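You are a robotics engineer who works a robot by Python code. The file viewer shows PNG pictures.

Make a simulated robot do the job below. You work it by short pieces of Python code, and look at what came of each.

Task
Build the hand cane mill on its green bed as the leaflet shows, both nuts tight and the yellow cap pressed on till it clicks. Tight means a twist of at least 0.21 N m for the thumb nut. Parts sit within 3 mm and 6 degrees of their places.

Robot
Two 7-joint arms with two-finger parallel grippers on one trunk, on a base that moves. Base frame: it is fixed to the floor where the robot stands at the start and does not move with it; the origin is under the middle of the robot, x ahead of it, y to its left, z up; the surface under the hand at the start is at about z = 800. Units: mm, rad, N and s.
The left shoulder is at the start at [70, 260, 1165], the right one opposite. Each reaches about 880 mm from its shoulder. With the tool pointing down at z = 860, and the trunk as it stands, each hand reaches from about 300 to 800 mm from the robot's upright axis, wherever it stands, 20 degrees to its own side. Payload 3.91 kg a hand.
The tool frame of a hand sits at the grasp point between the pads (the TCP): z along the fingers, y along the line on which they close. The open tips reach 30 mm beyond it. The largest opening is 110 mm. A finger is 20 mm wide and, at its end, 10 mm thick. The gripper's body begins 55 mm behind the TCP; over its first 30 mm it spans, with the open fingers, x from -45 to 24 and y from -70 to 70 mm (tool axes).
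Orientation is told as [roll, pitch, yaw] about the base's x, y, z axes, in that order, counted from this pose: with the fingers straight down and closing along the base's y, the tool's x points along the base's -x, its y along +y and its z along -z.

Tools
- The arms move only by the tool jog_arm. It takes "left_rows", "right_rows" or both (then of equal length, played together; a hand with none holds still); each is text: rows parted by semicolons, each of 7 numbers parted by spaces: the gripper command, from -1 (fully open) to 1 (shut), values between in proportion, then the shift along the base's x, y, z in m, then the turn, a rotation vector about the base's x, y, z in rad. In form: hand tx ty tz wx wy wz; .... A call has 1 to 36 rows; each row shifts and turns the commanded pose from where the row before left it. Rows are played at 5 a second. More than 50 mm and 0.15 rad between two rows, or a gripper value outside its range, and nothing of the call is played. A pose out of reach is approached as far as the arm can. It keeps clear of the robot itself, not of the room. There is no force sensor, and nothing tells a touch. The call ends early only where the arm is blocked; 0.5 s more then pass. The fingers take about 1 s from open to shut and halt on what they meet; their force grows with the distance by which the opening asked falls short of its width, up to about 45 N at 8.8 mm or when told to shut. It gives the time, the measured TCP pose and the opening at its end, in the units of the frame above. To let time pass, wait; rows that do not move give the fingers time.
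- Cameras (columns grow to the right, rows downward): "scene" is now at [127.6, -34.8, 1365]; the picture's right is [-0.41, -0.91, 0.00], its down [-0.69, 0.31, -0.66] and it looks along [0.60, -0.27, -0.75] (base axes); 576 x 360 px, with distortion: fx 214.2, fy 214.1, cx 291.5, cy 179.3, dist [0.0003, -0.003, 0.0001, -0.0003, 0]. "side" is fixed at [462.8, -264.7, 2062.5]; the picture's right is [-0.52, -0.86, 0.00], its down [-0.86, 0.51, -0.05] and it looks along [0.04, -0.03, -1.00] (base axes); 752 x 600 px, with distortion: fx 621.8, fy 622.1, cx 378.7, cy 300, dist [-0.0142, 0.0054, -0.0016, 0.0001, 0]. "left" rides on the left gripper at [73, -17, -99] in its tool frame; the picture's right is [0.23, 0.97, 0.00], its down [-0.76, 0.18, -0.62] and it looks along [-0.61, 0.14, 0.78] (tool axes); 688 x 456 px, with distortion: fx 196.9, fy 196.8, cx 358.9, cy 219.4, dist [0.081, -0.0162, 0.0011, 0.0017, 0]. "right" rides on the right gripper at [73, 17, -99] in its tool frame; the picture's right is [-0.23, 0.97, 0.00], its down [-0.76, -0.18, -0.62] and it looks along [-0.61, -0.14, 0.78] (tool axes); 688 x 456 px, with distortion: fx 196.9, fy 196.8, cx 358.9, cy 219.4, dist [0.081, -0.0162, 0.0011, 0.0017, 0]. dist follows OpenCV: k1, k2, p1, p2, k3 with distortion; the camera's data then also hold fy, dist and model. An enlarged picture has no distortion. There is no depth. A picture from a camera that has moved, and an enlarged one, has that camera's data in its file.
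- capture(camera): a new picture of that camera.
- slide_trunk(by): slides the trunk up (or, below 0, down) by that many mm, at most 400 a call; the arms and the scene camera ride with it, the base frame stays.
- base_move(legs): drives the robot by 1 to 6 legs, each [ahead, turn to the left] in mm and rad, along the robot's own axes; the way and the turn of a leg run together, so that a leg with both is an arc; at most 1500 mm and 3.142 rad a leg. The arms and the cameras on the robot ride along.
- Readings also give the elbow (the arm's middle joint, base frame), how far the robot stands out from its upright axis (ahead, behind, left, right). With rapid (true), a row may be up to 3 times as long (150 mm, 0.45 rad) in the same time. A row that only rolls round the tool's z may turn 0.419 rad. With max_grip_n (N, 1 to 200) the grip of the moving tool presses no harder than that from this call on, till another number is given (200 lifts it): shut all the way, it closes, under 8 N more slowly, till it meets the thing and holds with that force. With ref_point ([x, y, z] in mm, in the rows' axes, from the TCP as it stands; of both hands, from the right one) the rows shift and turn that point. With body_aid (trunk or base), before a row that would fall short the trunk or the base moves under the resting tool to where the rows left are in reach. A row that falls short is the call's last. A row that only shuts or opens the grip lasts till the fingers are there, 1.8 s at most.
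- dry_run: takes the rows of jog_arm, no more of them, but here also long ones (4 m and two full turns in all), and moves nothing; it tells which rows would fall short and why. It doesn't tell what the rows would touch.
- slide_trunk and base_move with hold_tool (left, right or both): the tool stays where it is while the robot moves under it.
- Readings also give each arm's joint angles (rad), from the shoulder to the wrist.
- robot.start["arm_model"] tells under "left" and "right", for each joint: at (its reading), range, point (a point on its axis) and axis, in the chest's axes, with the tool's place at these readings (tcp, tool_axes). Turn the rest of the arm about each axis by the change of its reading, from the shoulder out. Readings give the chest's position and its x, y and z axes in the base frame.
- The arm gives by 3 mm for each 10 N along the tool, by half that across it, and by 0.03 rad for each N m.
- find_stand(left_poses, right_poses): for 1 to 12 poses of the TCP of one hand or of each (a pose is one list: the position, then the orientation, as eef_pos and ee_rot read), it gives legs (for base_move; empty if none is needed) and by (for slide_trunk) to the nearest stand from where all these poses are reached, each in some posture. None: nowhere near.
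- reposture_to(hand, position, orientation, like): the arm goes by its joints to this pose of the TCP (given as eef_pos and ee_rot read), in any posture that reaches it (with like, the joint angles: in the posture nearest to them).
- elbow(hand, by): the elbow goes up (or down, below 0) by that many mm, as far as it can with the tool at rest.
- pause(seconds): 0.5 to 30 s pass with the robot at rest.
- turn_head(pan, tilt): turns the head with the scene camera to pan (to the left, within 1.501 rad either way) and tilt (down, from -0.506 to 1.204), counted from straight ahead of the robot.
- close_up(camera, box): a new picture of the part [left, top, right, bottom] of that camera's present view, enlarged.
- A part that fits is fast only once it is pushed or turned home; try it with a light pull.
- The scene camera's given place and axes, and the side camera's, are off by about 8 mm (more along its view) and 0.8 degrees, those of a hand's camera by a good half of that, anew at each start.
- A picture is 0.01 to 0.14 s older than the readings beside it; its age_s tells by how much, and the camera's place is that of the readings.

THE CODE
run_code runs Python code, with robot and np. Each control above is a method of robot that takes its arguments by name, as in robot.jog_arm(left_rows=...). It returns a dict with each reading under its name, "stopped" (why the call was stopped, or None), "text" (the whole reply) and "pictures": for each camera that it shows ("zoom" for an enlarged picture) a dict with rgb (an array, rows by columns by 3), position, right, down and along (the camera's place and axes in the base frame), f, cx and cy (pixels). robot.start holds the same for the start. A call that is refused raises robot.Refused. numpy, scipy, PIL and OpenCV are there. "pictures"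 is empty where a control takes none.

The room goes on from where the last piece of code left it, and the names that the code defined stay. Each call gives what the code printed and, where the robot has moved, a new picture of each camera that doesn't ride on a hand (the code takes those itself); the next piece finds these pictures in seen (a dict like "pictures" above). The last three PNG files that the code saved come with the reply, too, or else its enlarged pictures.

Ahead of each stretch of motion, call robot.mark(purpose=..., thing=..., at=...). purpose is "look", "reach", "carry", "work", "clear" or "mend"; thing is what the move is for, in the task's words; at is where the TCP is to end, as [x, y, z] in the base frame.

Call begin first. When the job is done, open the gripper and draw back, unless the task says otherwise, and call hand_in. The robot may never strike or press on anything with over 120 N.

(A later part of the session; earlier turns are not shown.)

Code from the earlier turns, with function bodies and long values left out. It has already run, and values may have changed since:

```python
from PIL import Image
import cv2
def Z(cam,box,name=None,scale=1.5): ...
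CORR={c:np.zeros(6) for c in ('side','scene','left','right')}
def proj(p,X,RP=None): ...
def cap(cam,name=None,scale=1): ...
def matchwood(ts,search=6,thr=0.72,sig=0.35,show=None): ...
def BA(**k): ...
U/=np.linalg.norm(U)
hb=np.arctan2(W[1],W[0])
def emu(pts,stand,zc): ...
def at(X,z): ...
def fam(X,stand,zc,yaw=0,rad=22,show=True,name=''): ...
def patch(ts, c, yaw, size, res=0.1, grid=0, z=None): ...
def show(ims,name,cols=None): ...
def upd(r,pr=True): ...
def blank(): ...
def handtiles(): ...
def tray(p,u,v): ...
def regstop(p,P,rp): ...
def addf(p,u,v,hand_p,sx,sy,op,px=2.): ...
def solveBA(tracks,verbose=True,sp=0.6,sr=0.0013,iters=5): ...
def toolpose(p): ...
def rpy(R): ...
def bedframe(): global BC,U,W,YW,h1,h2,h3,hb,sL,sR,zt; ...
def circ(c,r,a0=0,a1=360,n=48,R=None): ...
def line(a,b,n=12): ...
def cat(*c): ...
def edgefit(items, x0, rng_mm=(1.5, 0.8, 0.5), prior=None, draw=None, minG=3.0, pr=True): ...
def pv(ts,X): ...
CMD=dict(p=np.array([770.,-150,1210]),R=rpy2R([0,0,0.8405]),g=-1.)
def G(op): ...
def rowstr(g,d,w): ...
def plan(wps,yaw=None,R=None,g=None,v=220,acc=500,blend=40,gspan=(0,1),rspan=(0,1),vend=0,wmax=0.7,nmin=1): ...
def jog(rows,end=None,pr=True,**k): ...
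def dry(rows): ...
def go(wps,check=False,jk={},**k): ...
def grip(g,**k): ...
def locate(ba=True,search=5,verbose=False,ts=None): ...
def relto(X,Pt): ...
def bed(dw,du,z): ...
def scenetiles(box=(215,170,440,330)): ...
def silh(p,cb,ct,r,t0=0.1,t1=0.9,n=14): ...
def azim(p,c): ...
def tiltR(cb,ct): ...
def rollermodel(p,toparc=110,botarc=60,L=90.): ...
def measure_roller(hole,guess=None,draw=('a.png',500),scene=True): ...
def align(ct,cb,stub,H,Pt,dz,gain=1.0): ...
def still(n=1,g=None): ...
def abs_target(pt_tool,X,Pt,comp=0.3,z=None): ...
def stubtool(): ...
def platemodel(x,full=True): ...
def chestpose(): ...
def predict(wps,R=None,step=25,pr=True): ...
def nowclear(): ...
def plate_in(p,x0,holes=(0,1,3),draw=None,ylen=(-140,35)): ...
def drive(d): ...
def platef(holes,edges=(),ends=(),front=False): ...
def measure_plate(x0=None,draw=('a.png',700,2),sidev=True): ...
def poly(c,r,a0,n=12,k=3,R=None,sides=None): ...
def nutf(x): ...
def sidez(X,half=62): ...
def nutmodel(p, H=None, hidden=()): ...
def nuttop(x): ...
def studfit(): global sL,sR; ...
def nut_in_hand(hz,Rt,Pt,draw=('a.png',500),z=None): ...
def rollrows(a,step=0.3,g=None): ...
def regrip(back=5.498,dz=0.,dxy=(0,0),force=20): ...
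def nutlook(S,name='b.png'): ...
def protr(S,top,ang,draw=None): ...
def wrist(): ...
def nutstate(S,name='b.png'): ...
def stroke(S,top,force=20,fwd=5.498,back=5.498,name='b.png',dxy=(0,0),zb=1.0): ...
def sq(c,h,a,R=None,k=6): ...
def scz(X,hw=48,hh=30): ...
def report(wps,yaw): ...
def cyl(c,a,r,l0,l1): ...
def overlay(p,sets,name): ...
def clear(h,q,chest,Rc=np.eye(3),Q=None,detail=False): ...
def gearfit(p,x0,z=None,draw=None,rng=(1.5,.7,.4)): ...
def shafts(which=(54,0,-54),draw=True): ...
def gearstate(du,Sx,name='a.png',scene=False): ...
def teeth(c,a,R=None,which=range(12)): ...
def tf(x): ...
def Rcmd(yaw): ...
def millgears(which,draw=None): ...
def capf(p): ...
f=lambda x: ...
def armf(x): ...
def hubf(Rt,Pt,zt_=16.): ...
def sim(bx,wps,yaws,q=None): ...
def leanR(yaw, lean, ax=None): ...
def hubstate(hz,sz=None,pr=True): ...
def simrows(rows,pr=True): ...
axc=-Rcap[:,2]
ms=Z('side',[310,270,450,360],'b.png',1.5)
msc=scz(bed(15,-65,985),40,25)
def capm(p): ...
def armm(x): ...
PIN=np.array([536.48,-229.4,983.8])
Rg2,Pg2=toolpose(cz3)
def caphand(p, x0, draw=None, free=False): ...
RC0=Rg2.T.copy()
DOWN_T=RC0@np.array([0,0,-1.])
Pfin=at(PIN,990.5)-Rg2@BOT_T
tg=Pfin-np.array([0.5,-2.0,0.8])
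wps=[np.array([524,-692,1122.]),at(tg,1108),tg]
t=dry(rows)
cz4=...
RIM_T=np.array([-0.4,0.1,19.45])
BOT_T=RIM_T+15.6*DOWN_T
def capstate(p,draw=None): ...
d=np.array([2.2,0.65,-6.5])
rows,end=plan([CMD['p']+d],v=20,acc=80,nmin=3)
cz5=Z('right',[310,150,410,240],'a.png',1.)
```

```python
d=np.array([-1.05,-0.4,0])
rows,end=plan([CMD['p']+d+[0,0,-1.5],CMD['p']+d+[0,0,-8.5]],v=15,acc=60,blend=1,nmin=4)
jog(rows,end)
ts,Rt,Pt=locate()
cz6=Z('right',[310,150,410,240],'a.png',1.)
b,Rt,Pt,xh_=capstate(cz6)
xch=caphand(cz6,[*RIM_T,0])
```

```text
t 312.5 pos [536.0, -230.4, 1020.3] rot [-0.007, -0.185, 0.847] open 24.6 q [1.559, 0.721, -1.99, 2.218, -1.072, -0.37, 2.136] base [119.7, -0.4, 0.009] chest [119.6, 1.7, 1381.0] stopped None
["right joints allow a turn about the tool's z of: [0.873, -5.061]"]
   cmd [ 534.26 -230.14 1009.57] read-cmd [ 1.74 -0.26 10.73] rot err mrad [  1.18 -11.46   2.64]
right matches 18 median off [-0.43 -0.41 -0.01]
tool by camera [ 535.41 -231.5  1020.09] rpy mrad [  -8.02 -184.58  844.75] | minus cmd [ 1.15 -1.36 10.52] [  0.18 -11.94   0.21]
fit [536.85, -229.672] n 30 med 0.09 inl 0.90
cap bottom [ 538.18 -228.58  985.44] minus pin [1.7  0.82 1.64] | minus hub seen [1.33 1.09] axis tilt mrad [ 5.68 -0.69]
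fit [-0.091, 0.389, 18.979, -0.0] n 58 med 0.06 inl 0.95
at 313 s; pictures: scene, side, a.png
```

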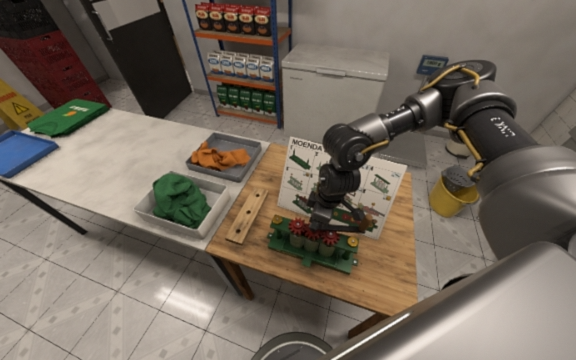

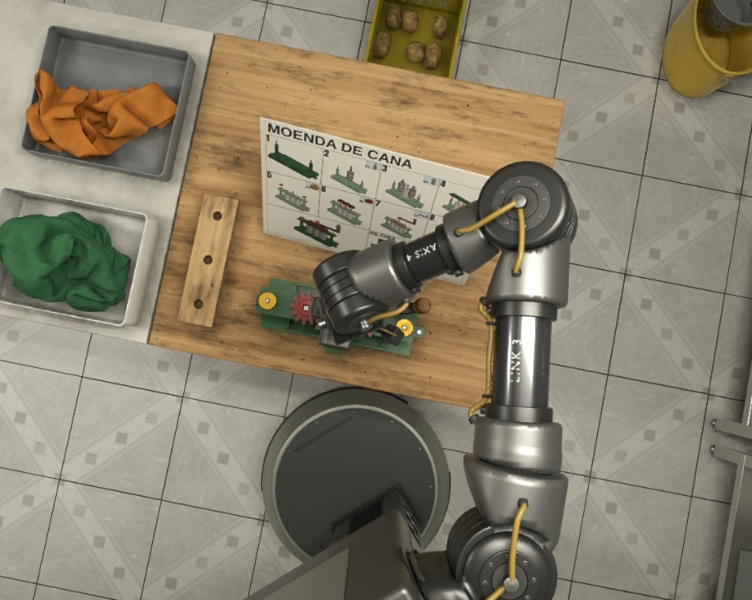

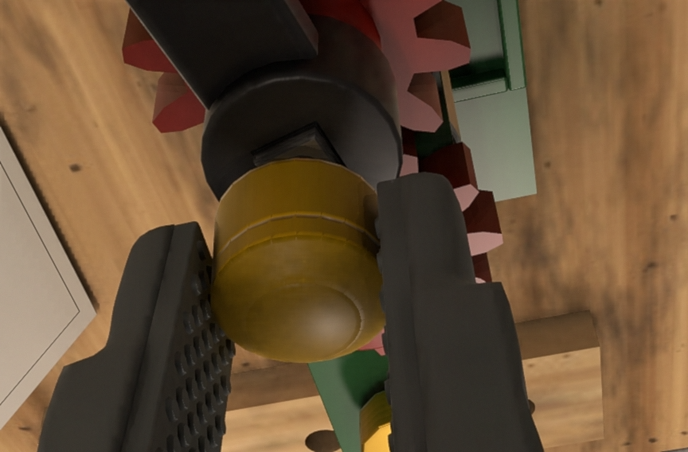

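```python
robot.mark(purpose='mend',thing='yellow cap',at=[533.8,-232.4,1019.])
rows=[rowstr(1,[0,0,3.5],[0,0,0]),rowstr(1,[-0.1,-0.1,3.0],[0,0,0]),rowstr(1,[-0.3,-0.3,0],[0,0,0]),rowstr(1,[-0.2,-0.15,0],[0,0,0])]
jog(rows,dict(p=CMD['p']+[-0.6,-0.55,6.5]))
ts,Rt,Pt=locate()
cz7=Z('right',[310,150,410,240],'a.png',1.)
b,Rt,Pt,xh_=capstate(cz7)
xch=caphand(cz7,[*RIM_T,0])
```

```text
t 313.4 pos [536.1, -230.4, 1020.7] rot [-0.005, -0.181, 0.845] open 24.6 q [1.56, 0.717, -1.988, 2.222, -1.077, -0.365, 2.145] base [119.7, -0.4, 0.009] chest [121.7, -0.3, 1379.6] stopped None
["right joints allow a turn about the tool's z of: [0.873, -5.061]"]
   cmd [ 533.66 -230.69 1016.07] read-cmd [2.44 0.29 4.63] rot err mrad [-0.52 -7.34  1.01]
right matches 20 median off [ 1.7   0.35 -0.01]
tool by camera [ 535.41 -231.53 1020.61] rpy mrad [  -5.05 -180.37  843.57] | minus cmd [ 1.75 -0.83  4.55] [-1.03 -6.96 -0.43]
fit [536.925, -229.676] n 30 med 0.09 inl 0.90
cap bottom [ 538.   -228.65  985.95] minus pin [1.52 0.75 2.15] | minus hub seen [1.08 1.02] axis tilt mrad [ 0.7 -1.9]
fit [-0.063, 0.353, 18.853, 0.002] n 59 med 0.06 inl 0.95
at 313 s; pictures: scene, side, a.png
```

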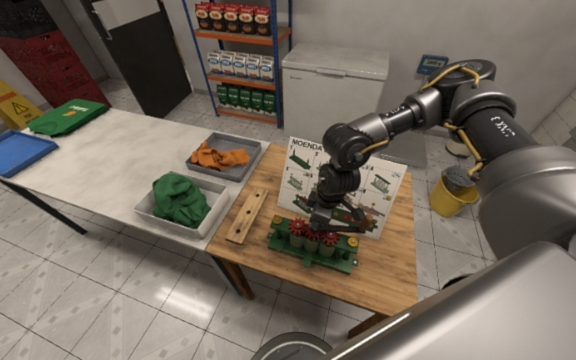

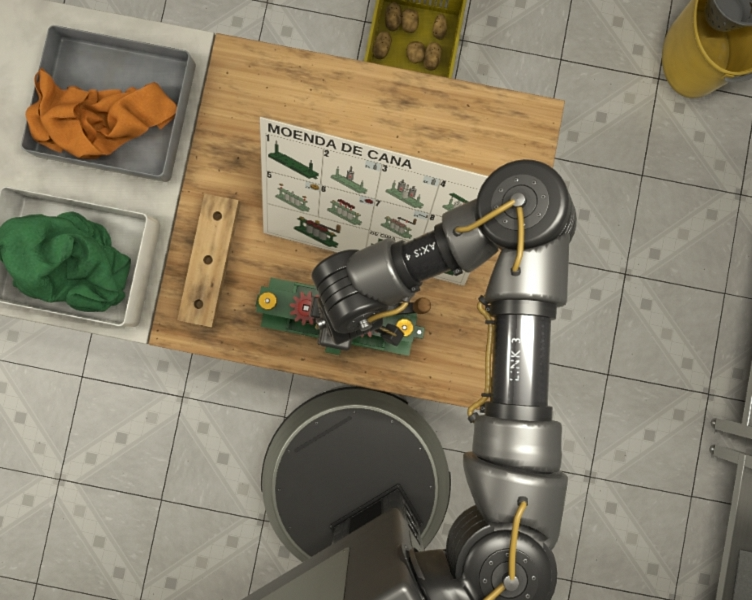

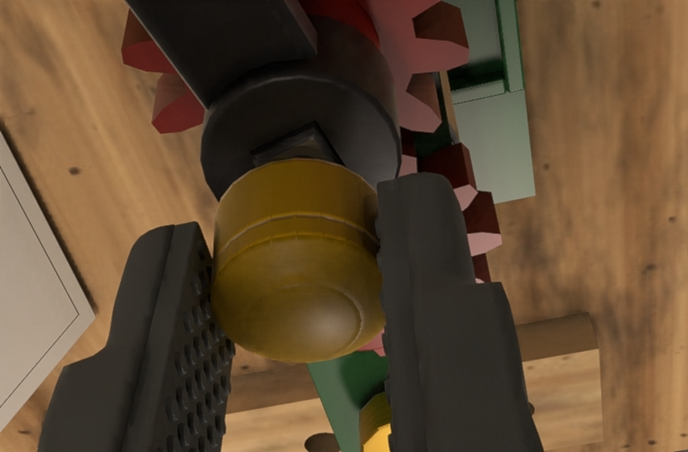

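```python
lc=cap('left','a.png',1.5)
if 'left' not in CORR: CORR['left']=np.zeros(6)
u,v=proj(lc,PIN)[0]; print(u,v)
try:
    lz=Z('left',[int(max(0,u-45)),int(max(0,v-30)),int(max(0,u-45))+90,int(max(0,v-30))+60],'b.png',1.5)
except Exception as e: print(e)
u,v=proj(msc,at(PIN,978))[0]; u=int(u);v=int(v)
im=cv2.resize(msc['rgb'][v-60:v+60,u-80:u+80],None,fx=6,fy=6,interpolation=cv2.INTER_CUBIC)
for z in (974,980,982,984,986,988):
    a=(proj(msc,at(PIN,z))[0]-[u-80,v-60]+.5)*6-.5; cv2.circle(im,(int(a[0]),int(a[1])),2,(255,0,255),-1); cv2.putText(im,str(z),(int(a[0])+150,int(a[1])+4),0,0.5,(0,255,0),1)
for X in sq(at(PIN,974),5.0,hb+np.radians(15.7),k=10)[0]:
    a=(proj(msc,X)[0]-[u-80,v-60]+.5)*6-.5; cv2.circle(im,(int(a[0]),int(a[1])),1,(0,255,255),-1)
Image.fromarray(im).save('c.png')
```

```text
-4.84716773824249 -17.476121873985477
at 313 s; pictures: a.png, b.png, c.png
```

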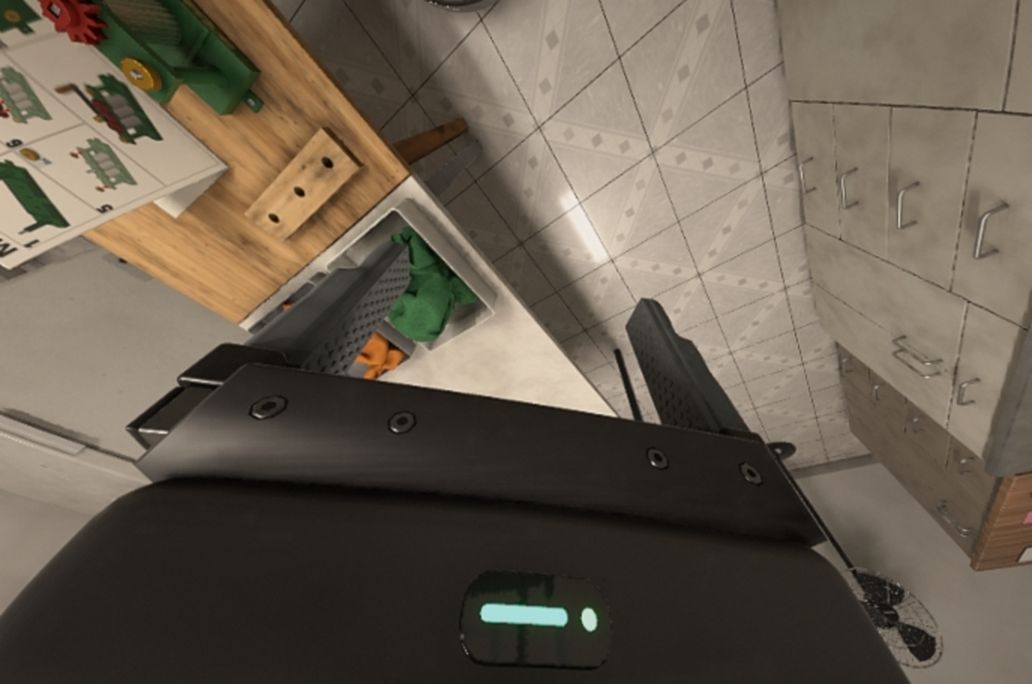

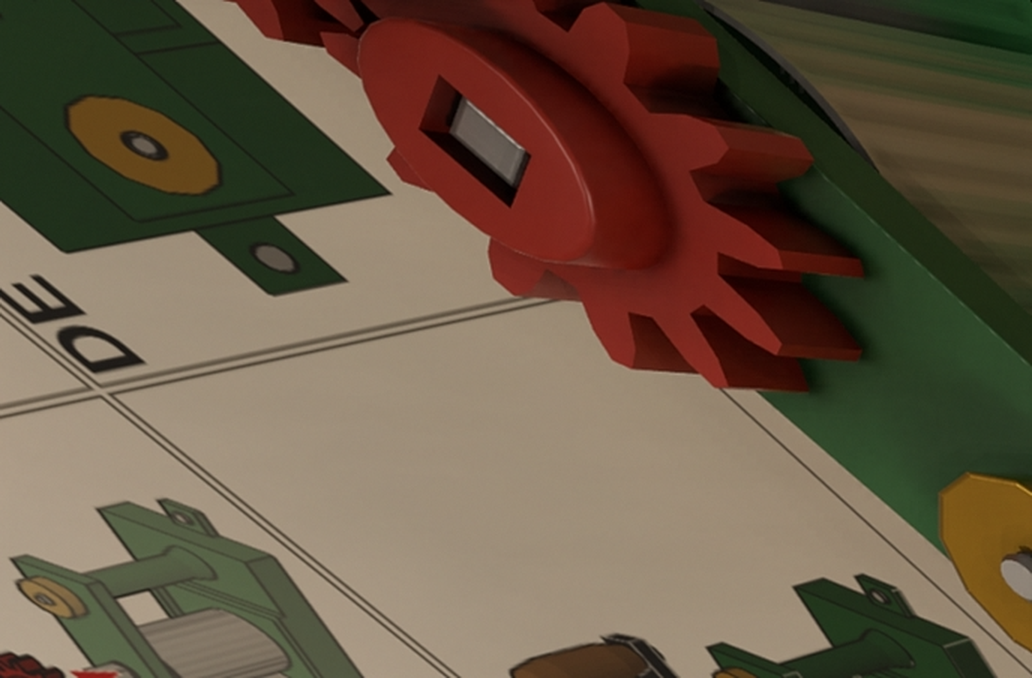

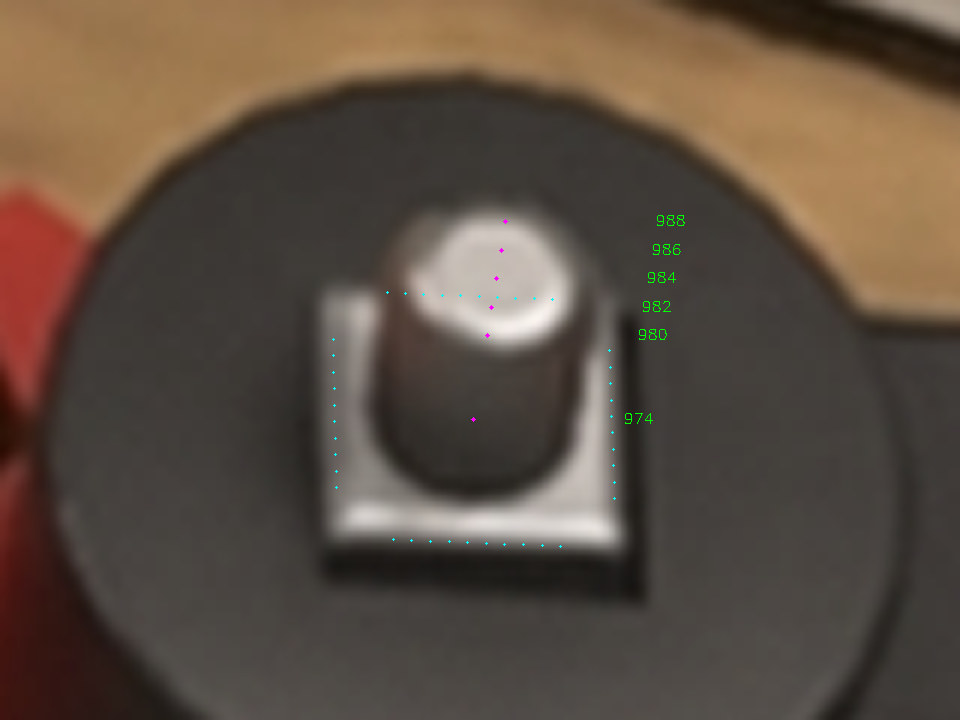

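```python
S=scenetiles(); matchwood(S,sig=0.3); BA(verbose=False,iters=3); bedframe()
PIN[2]=985.
def sceneover(name='b.png'):
    sz=scz(at(PIN,985),24,15)
    u,v=proj(sz,at(PIN,985))[0]; u=int(u);v=int(v); s=3
    im=cv2.resize((np.clip((sz['rgb'][v-150:v+170,u-180:u+180]/255.)**0.7,0,1)*255).astype(np.uint8),None,fx=s,fy=s,interpolation=cv2.INTER_CUBIC)
    def dr(Xs,col):
        for X in Xs:
            a=(proj(sz,X)[0]-[u-180,v-150]+.5)*s-.5; cv2.circle(im,(int(round(a[0])),int(round(a[1]))),1,col,-1)
    Rt,Pt=toolpose(cz7); bb=Pt+Rt@BOT_T
    dr(circ(bb,13,n=60)[0],(0,255,255)); dr(circ(bb+[0,0,15.6],12.85,n=60)[0],(0,255,0)); dr(circ([536.46,-229.61,971.65],15.5,n=60)[0],(255,0,255))
    Image.fromarray(im).save(name); return sz
sz=sceneover()
czz=Z('right',[325,160,385,230],'a.png',1.6)
```

```text
scene matches 100 median off [-0.05  0.02 -0.01]
at 313 s; pictures: b.png, a.png
```

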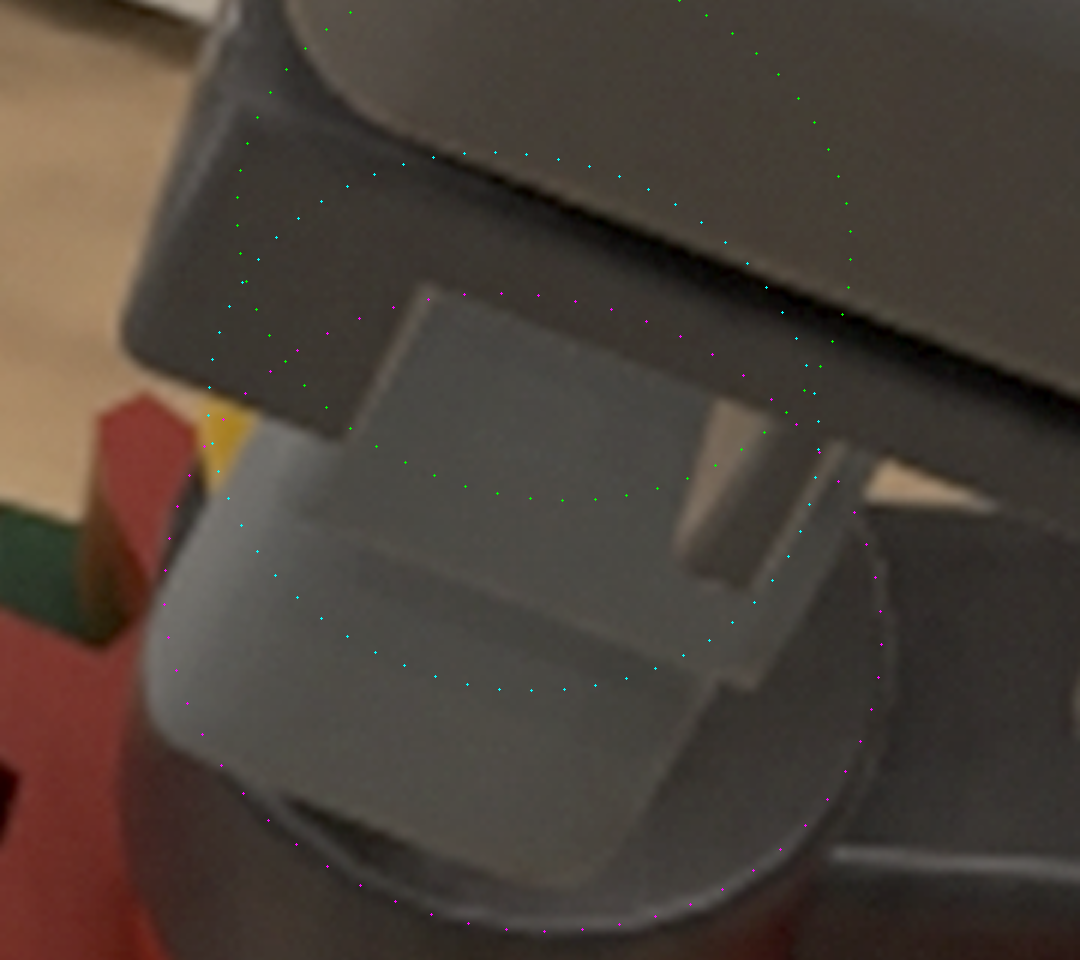

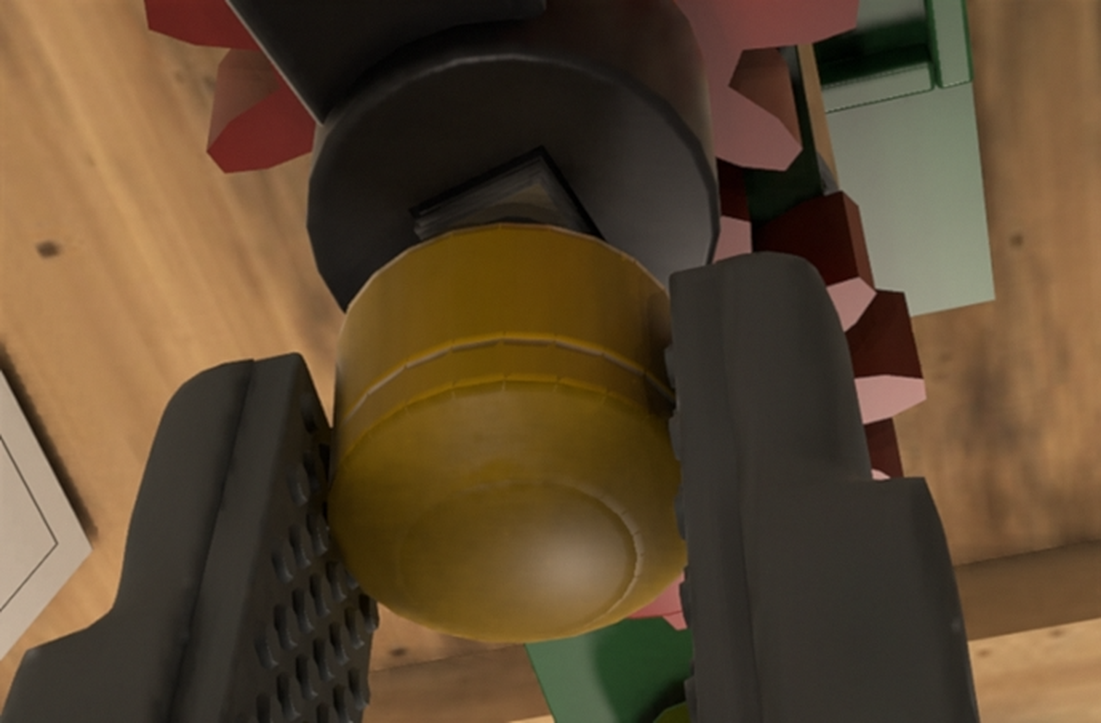

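```python
Rt,Pt=toolpose(cz7); BOT_T=BOT_T+Rt.T@(0.65*U+np.array([0,0,-0.7])); print(BOT_T)
rows=[rowstr(1,[0,0,2.5],[0,0,0]),rowstr(1,[0,0,2.2],[0,0,0])]
jog(rows,dict(p=CMD['p']+[0,0,4.7]))
ts,Rt,Pt=locate()
cz7=Z('right',[310,150,410,240],'a.png',1.)
b,Rt,Pt,xh_=capstate(cz7)
```

```text
[ 1.9   0.15 35.6 ]
t 314.2 pos [534.9, -231.7, 1023.8] rot [-0.005, -0.18, 0.845] open 24.6 q [1.567, 0.721, -1.984, 2.231, -1.084, -0.36, 2.152] base [119.7, -0.4, 0.009] chest [122.0, -0.4, 1379.7] stopped None
["right joints allow a turn about the tool's z of: [0.873, -5.061]"]
   cmd [ 533.66 -230.69 1020.77] read-cmd [ 1.24 -1.01  3.03] rot err mrad [-1.27 -6.68  1.01]
right matches 17 median off [-1.67 -1.98 -0.04]
tool by camera [ 535.02 -232.53 1023.58] rpy mrad [  -4.21 -180.27  843.38] | minus cmd [ 1.36 -1.83  2.81] [-0.55 -6.27 -0.47]
fit [536.864, -229.967] n 30 med 0.07 inl 0.93
cap bottom [ 538.02 -229.15  988.21] minus pin [1.54 0.25 3.21] | minus hub seen [1.15 0.82] axis tilt mrad [ 0.01 -1.42]
at 314 s; pictures: scene, side, a.png
```

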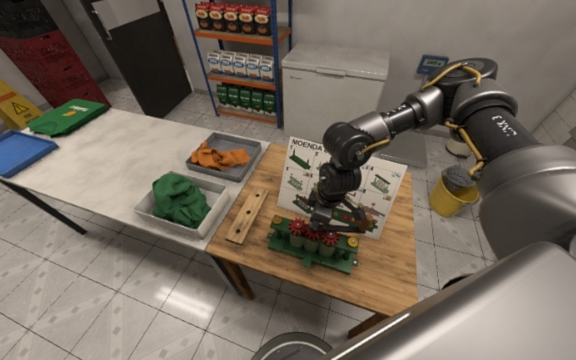

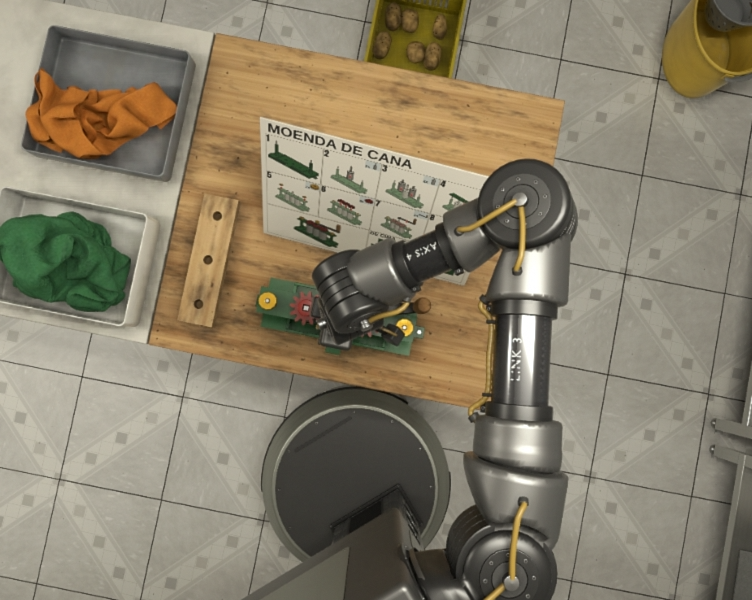

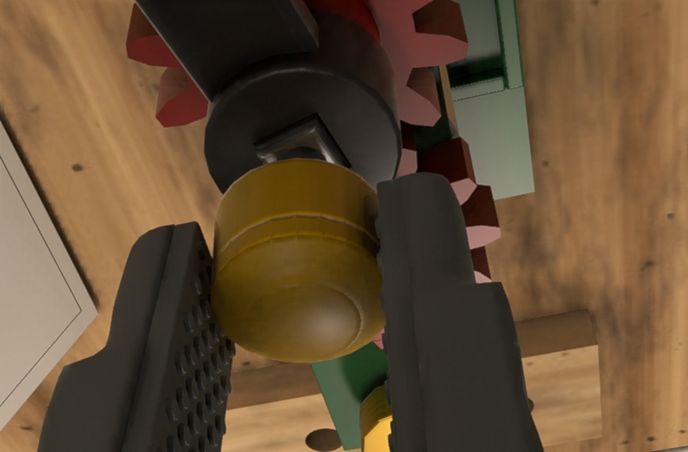

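```python
d=np.array([-1.25,-0.55,-1.7])
rows=[rowstr(1,d*0.6,[0,0,0]),rowstr(1,d*0.4,[0,0,0])]
jog(rows,dict(p=CMD['p']+d))
ts,Rt,Pt=locate()
cz7=Z('right',[310,150,410,240],'a.png',1.)
b,Rt,Pt,xh_=capstate(cz7)
```

```text
t 314.9 pos [533.4, -233.4, 1021.5] rot [-0.005, -0.18, 0.845] open 24.6 q [1.562, 0.724, -1.986, 2.232, -1.082, -0.365, 2.147] base [119.6, -0.4, 0.009] chest [122.2, -0.4, 1379.7] stopped None
["right joints allow a turn about the tool's z of: [0.873, -5.061]"]
   cmd [ 532.41 -231.24 1019.07] read-cmd [ 0.99 -2.16  2.43] rot err mrad [-1.27 -6.68  1.01]
right matches 17 median off [-0.51 -0.41 -0.01]
tool by camera [ 533.08 -233.21 1021.35] rpy mrad [  -5.02 -179.49  843.07] | minus cmd [ 0.67 -1.97  2.28] [-1.67 -6.35 -0.92]
fit [536.732, -229.372] n 30 med 0.11 inl 0.87
cap bottom [ 536.09 -229.88  985.98] minus pin [-0.39 -0.48  0.98] | minus hub seen [-0.64 -0.51] axis tilt mrad [ 0.09 -2.54]
at 315 s; pictures: scene, side, a.png
```

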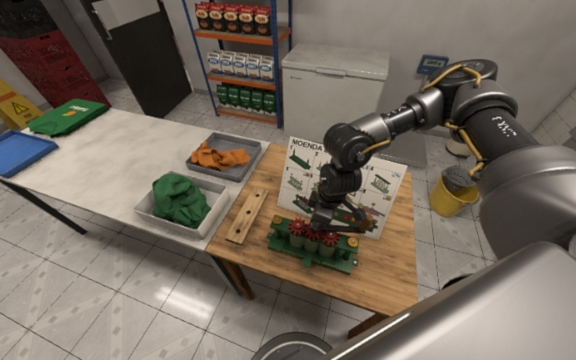

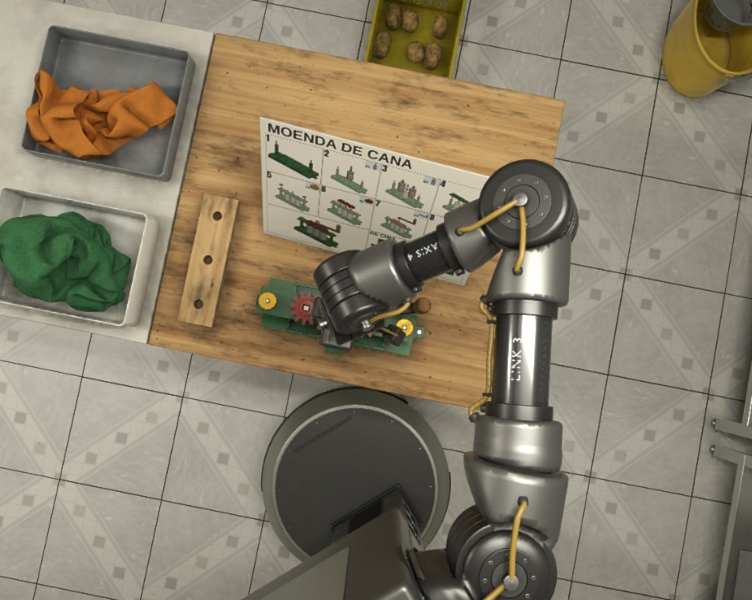

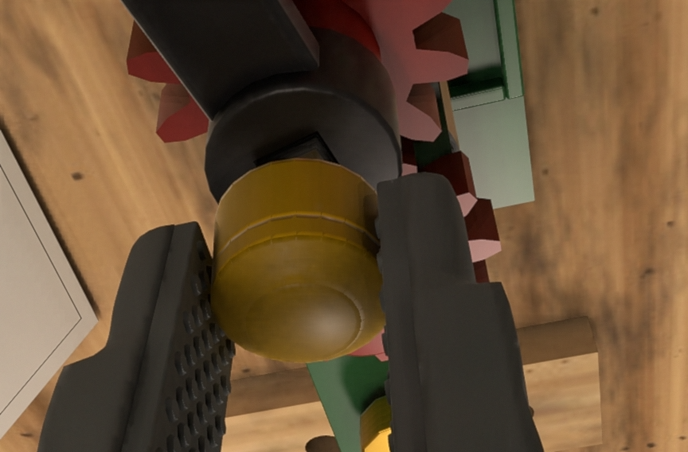

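```python
robot.mark(purpose='carry',thing='yellow cap',at=[533.5,-232.7,1012.])
d=np.array([0.2,0.25,-5.0])
rows=[rowstr(1,[0.2,0.25,-1.0],[0,0,0]),rowstr(1,[0,0,-2.0],[0,0,0]),rowstr(1,[0,0,-2.0],[0,0,0])]
jog(rows,dict(p=CMD['p']+d))
ts,Rt,Pt=locate()
cz8=Z('right',[310,150,410,240],'a.png',1.)
b,Rt,Pt,xh_=capstate(cz8)
xch=caphand(cz8,[*RIM_T,0])
```

```text
t 315.9 pos [533.6, -233.0, 1016.5] rot [-0.005, -0.18, 0.845] open 24.6 q [1.548, 0.721, -1.988, 2.22, -1.075, -0.374, 2.136] base [119.6, -0.4, 0.009] chest [122.2, -0.5, 1379.7] stopped None
["right joints allow a turn about the tool's z of: [0.873, -5.061]"]
   cmd [ 532.61 -230.99 1014.07] read-cmd [ 0.99 -2.01  2.43] rot err mrad [-1.27 -6.68  1.01]
right matches 17 median off [ 1.79  0.37 -0.01]
tool by camera [ 533.83 -232.65 1016.83] rpy mrad [  -5.69 -178.94  844.29] | minus cmd [ 1.22 -1.66  2.76] [-2.51 -6.48  0.19]
fit [536.777, -229.613] n 29 med 0.08 inl 0.97
cap bottom [ 536.84 -229.35  981.46] minus pin [ 0.36  0.05 -3.54] | minus hub seen [0.06 0.27] axis tilt mrad [ 0.23 -3.38]
fit [-0.11, 0.353, 18.967, 0.005] n 59 med 0.05 inl 0.97
at 316 s; pictures: scene, side, a.png
```

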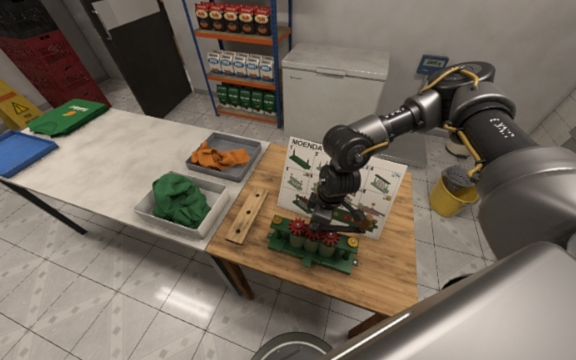

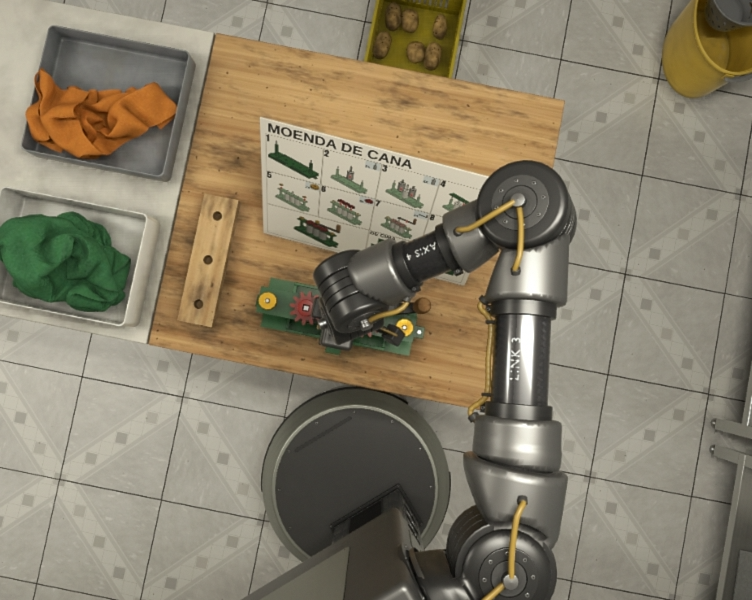

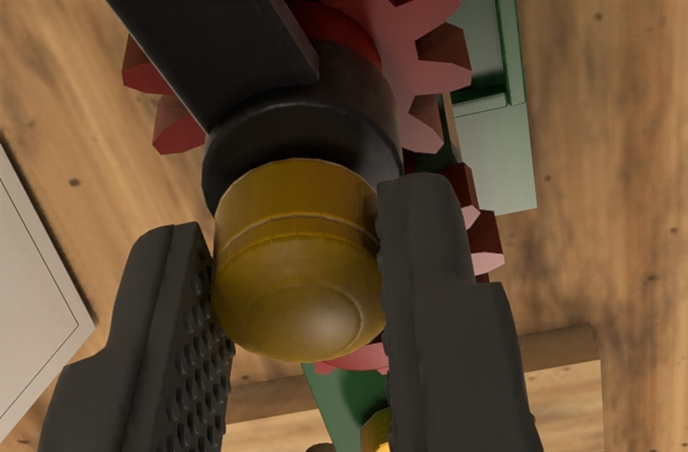

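```python
robot.mark(purpose='work',thing='yellow cap',at=[533.8,-232.6,1010.])
seq=[[0,0,-2.5],[0,0,-4.0]]+[list(0.25*U+[0,0,-3.0])]*3
rows=[rowstr(1,s,[0,0,0]) for s in seq]+still(1)
Pfree=CMD['p']+[0,0,-6.5]
jog(rows,dict(p=CMD['p']+np.sum(seq,axis=0)))
ts,Rt,Pt=locate()
cz9=Z('right',[310,150,410,240],'a.png',1.)
b,Rt,Pt,xh_=capstate(cz9)
xch=caphand(cz9,[*RIM_T,0])
```

```text
t 317.2 pos [533.3, -232.5, 1009.9] rot [-0.007, -0.184, 0.845] open 24.6 q [1.529, 0.723, -1.986, 2.204, -1.063, -0.387, 2.117] base [119.6, -0.4, 0.009] chest [119.3, -0.2, 1380.2] stopped None
["right joints allow a turn about the tool's z of: [0.873, -5.061]"]
   cmd [ 533.11 -230.43  998.57] read-cmd [ 0.19 -2.07 11.33] rot err mrad [  0.42 -10.8    0.64]
right matches 19 median off [ 0.9  -1.08 -0.01]
tool by camera [ 533.45 -232.47 1010.93] rpy mrad [  -6.57 -183.39  842.41] | minus cmd [ 0.34 -2.04 12.36] [  0.23 -10.08  -1.87]
fit [535.859, -229.8] n 28 med 0.07 inl 0.75
cap bottom [ 536.59 -229.07  975.58] minus pin [ 0.11  0.33 -9.42] | minus hub seen [0.73 0.73] axis tilt mrad [ 3.82 -0.64]
fit [-0.045, 0.361, 18.907, -0.004] n 59 med 0.05 inl 0.98
at 317 s; pictures: scene, side, a.png
```

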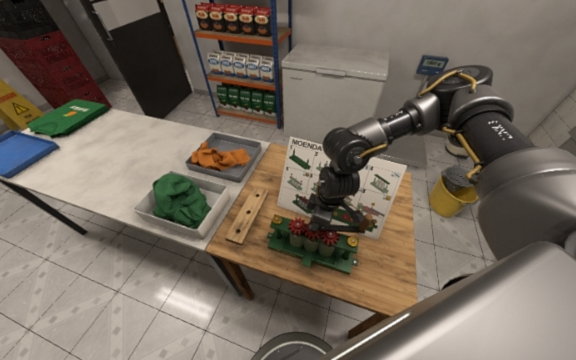

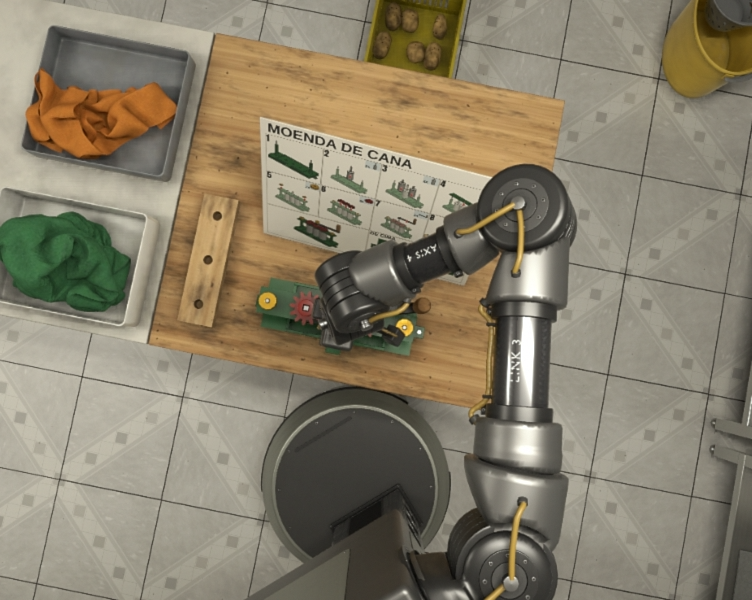

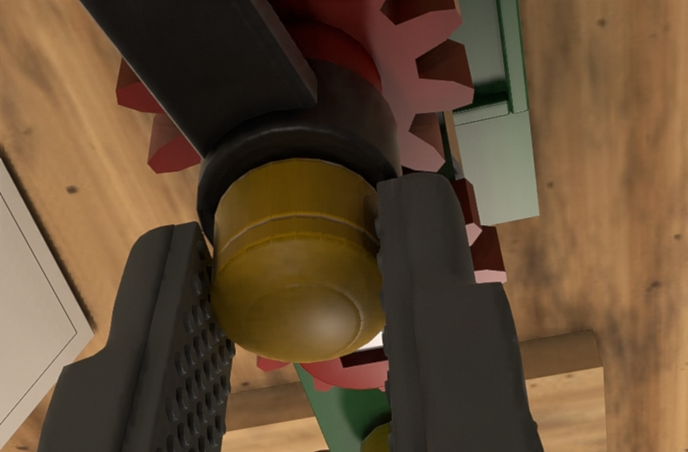

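```python
tg=Pfree+[0.1,0.1,3.4]; d=tg-CMD['p']
rows=[rowstr(1,d*k,[0,0,0]) for k in (0.35,0.35,0.18,0.12)]
jog(rows,dict(p=tg))
ts,Rt,Pt=locate()
cz10=Z('right',[310,150,410,240],'a.png',1.)
b,Rt,Pt,xh_=capstate(cz10)
xch=caphand(cz10,[*RIM_T,0])
show([cz9['rgb'][60:380,150:450],cz10['rgb'][60:380,150:450],cz8['rgb'][60:380,150:450]],'b.png')
```

```text
t 318.2 pos [533.2, -232.5, 1009.9] rot [-0.007, -0.182, 0.845] open 24.6 q [1.531, 0.721, -1.984, 2.215, -1.072, -0.389, 2.133] base [119.7, -0.4, 0.01] chest [123.3, -0.9, 1380.4] stopped None
["right joints allow a turn about the tool's z of: [0.873, -5.061]"]
   cmd [ 532.71 -230.89 1010.97] read-cmd [ 0.49 -1.61 -1.07] rot err mrad [-1.08 -9.47  0.65]
right matches 16 median off [-0.4   0.61 -0.01]
tool by camera [ 533.18 -232.33 1010.41] rpy mrad [  -6.12 -181.33  841.64] | minus cmd [ 0.47 -1.44 -0.56] [-1.02 -8.38 -2.55]
fit [536.461, -229.233] n 28 med 0.10 inl 0.75
cap bottom [ 536.26 -228.98  975.05] minus pin [-0.22  0.42 -9.95] | minus hub seen [-0.2   0.25] axis tilt mrad [ 2.12 -1.88]
fit [-0.002, 0.312, 18.778, 0.001] n 59 med 0.04 inl 0.95
at 318 s; pictures: scene, side, a.png, b.png
```

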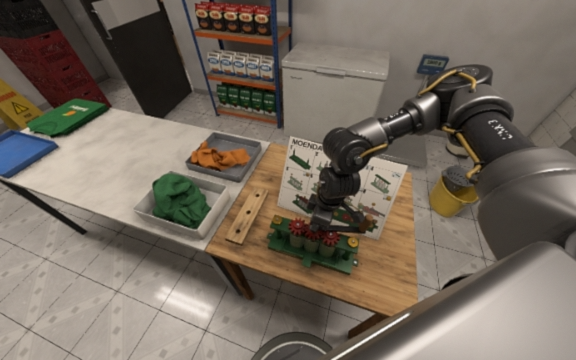

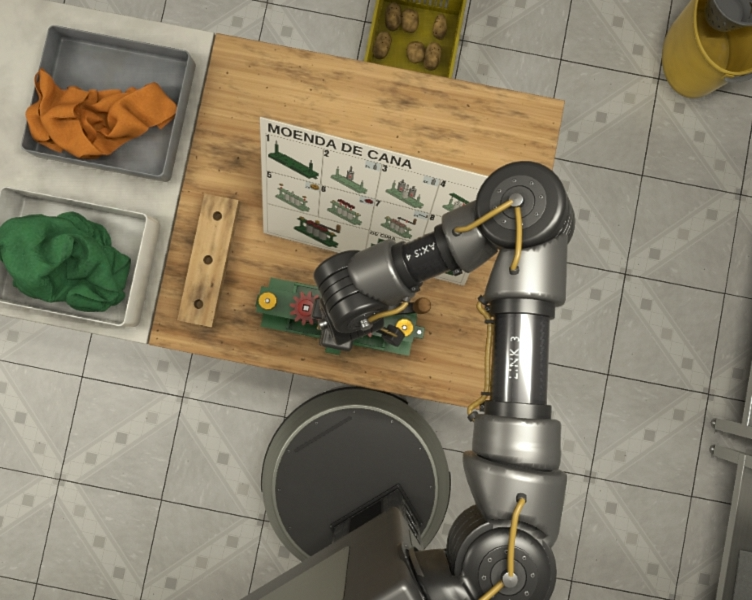

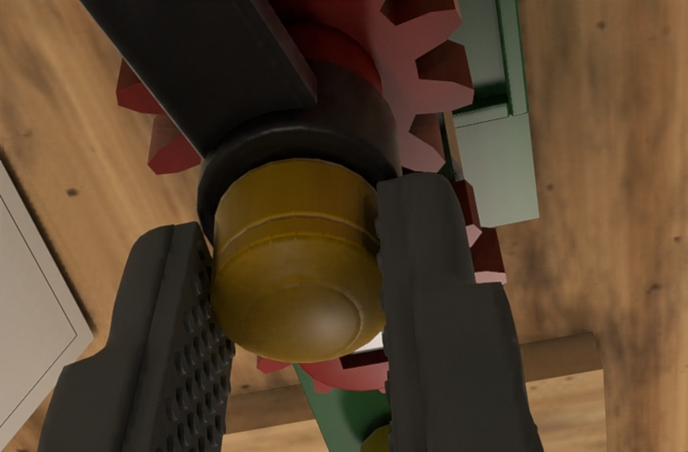

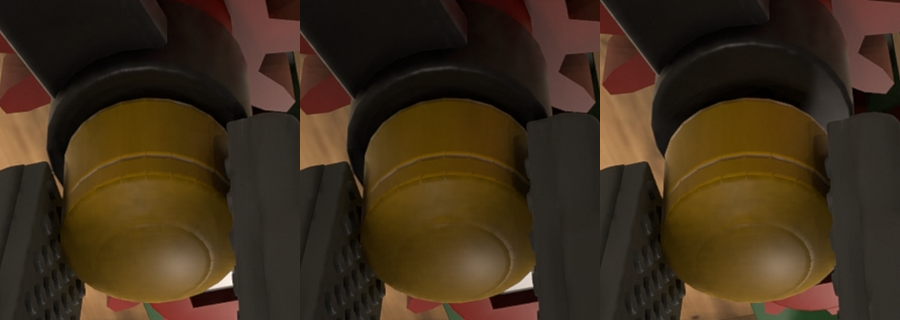

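```python
robot.mark(purpose='clear',thing='yellow cap',at=[508,-345,1140])
jog([rowstr(1,[0,0,-3.5],[0,0,0]),rowstr(G(48),[0,0,0],[0,0,0])],dict(p=CMD['p']+[0,0,-3.5],g=G(48)))
wps=[CMD['p']+axc*110,np.array([508,-345,1140.])]
rows,end=plan(wps,g=-1,gspan=(0.15,0.9),blend=50,v=180,acc=400)
simrows(rows)
t=dry(rows)
if 'every row' in t: jog(rows,end)
fs=Z('side',[240,255,450,375],'a.png',1.5)
fc=scz(bed(0,-15,930),56,35); Image.fromarray(fc['rgb']).save('b.png')
fh=cap('right','c.png',1.5)
```

```text
t 319.1 pos [533.6, -232.1, 1008.7] rot [-0.007, -0.182, 0.845] open 47.8 q [1.524, 0.721, -1.984, 2.208, -1.068, -0.393, 2.124] base [119.6, -0.4, 0.009] chest [123.0, -0.7, 1380.7] stopped None
["right joints allow a turn about the tool's z of: [0.873, -5.061]"]
   cmd [ 532.71 -230.89 1007.47] read-cmd [ 0.89 -1.21  1.23] rot err mrad [-1.08 -9.47  0.65]
0 [ 532. -232. 1015.] [ 1.54  0.72 -1.98  2.22 -1.08 -0.38  2.14] True leaf fing 144 knob cam 49
1 [ 529. -235. 1038.] [ 1.59  0.74 -1.97  2.27 -1.11 -0.34  2.19] True leaf fing 155 knob cam 69
2 [ 525. -240. 1072.] [ 1.68  0.76 -1.95  2.34 -1.16 -0.26  2.25] True leaf fing 171 knob cam 102
3 [ 520. -254. 1104.] [ 1.77  0.81 -1.93  2.4  -1.19 -0.18  2.27] True leaf fing 181 knob fing 99
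4 [ 515. -282. 1124.] [ 1.83  0.91 -1.92  2.43 -1.22 -0.11  2.21] True leaf fing 176 knob fing 86
5 [ 511. -315. 1133.] [ 1.88  1.03 -1.93  2.42 -1.24 -0.06  2.1 ] True leaf fing 163 knob fing 73
6 [ 509. -338. 1138.] [ 1.9   1.1  -1.93  2.41 -1.26 -0.02  2.02] True leaf fing 153 knob fing 68
7 [ 508. -345. 1140.] [ 1.91  1.13 -1.93  2.41 -1.27 -0.01  1.99] True leaf fing 150 knob fing 68
dry: every row is in reach
t 321.1 pos [507.9, -345.0, 1141.3] rot [-0.005, -0.182, 0.844] open 109.5 q [1.894, 1.138, -1.902, 2.407, -1.281, -0.016, 1.986] base [119.7, -0.4, 0.009] chest [122.7, 0.3, 1383.6] stopped None
["right joints allow a turn about the tool's z of: [0.873, -4.887]"]
   cmd [ 508. -345. 1140.] read-cmd [-0.1  0.   1.3] rot err mrad [ 0.22 -8.    0.01]
at 321 s; pictures: scene, side, a.png, b.png, c.png
```

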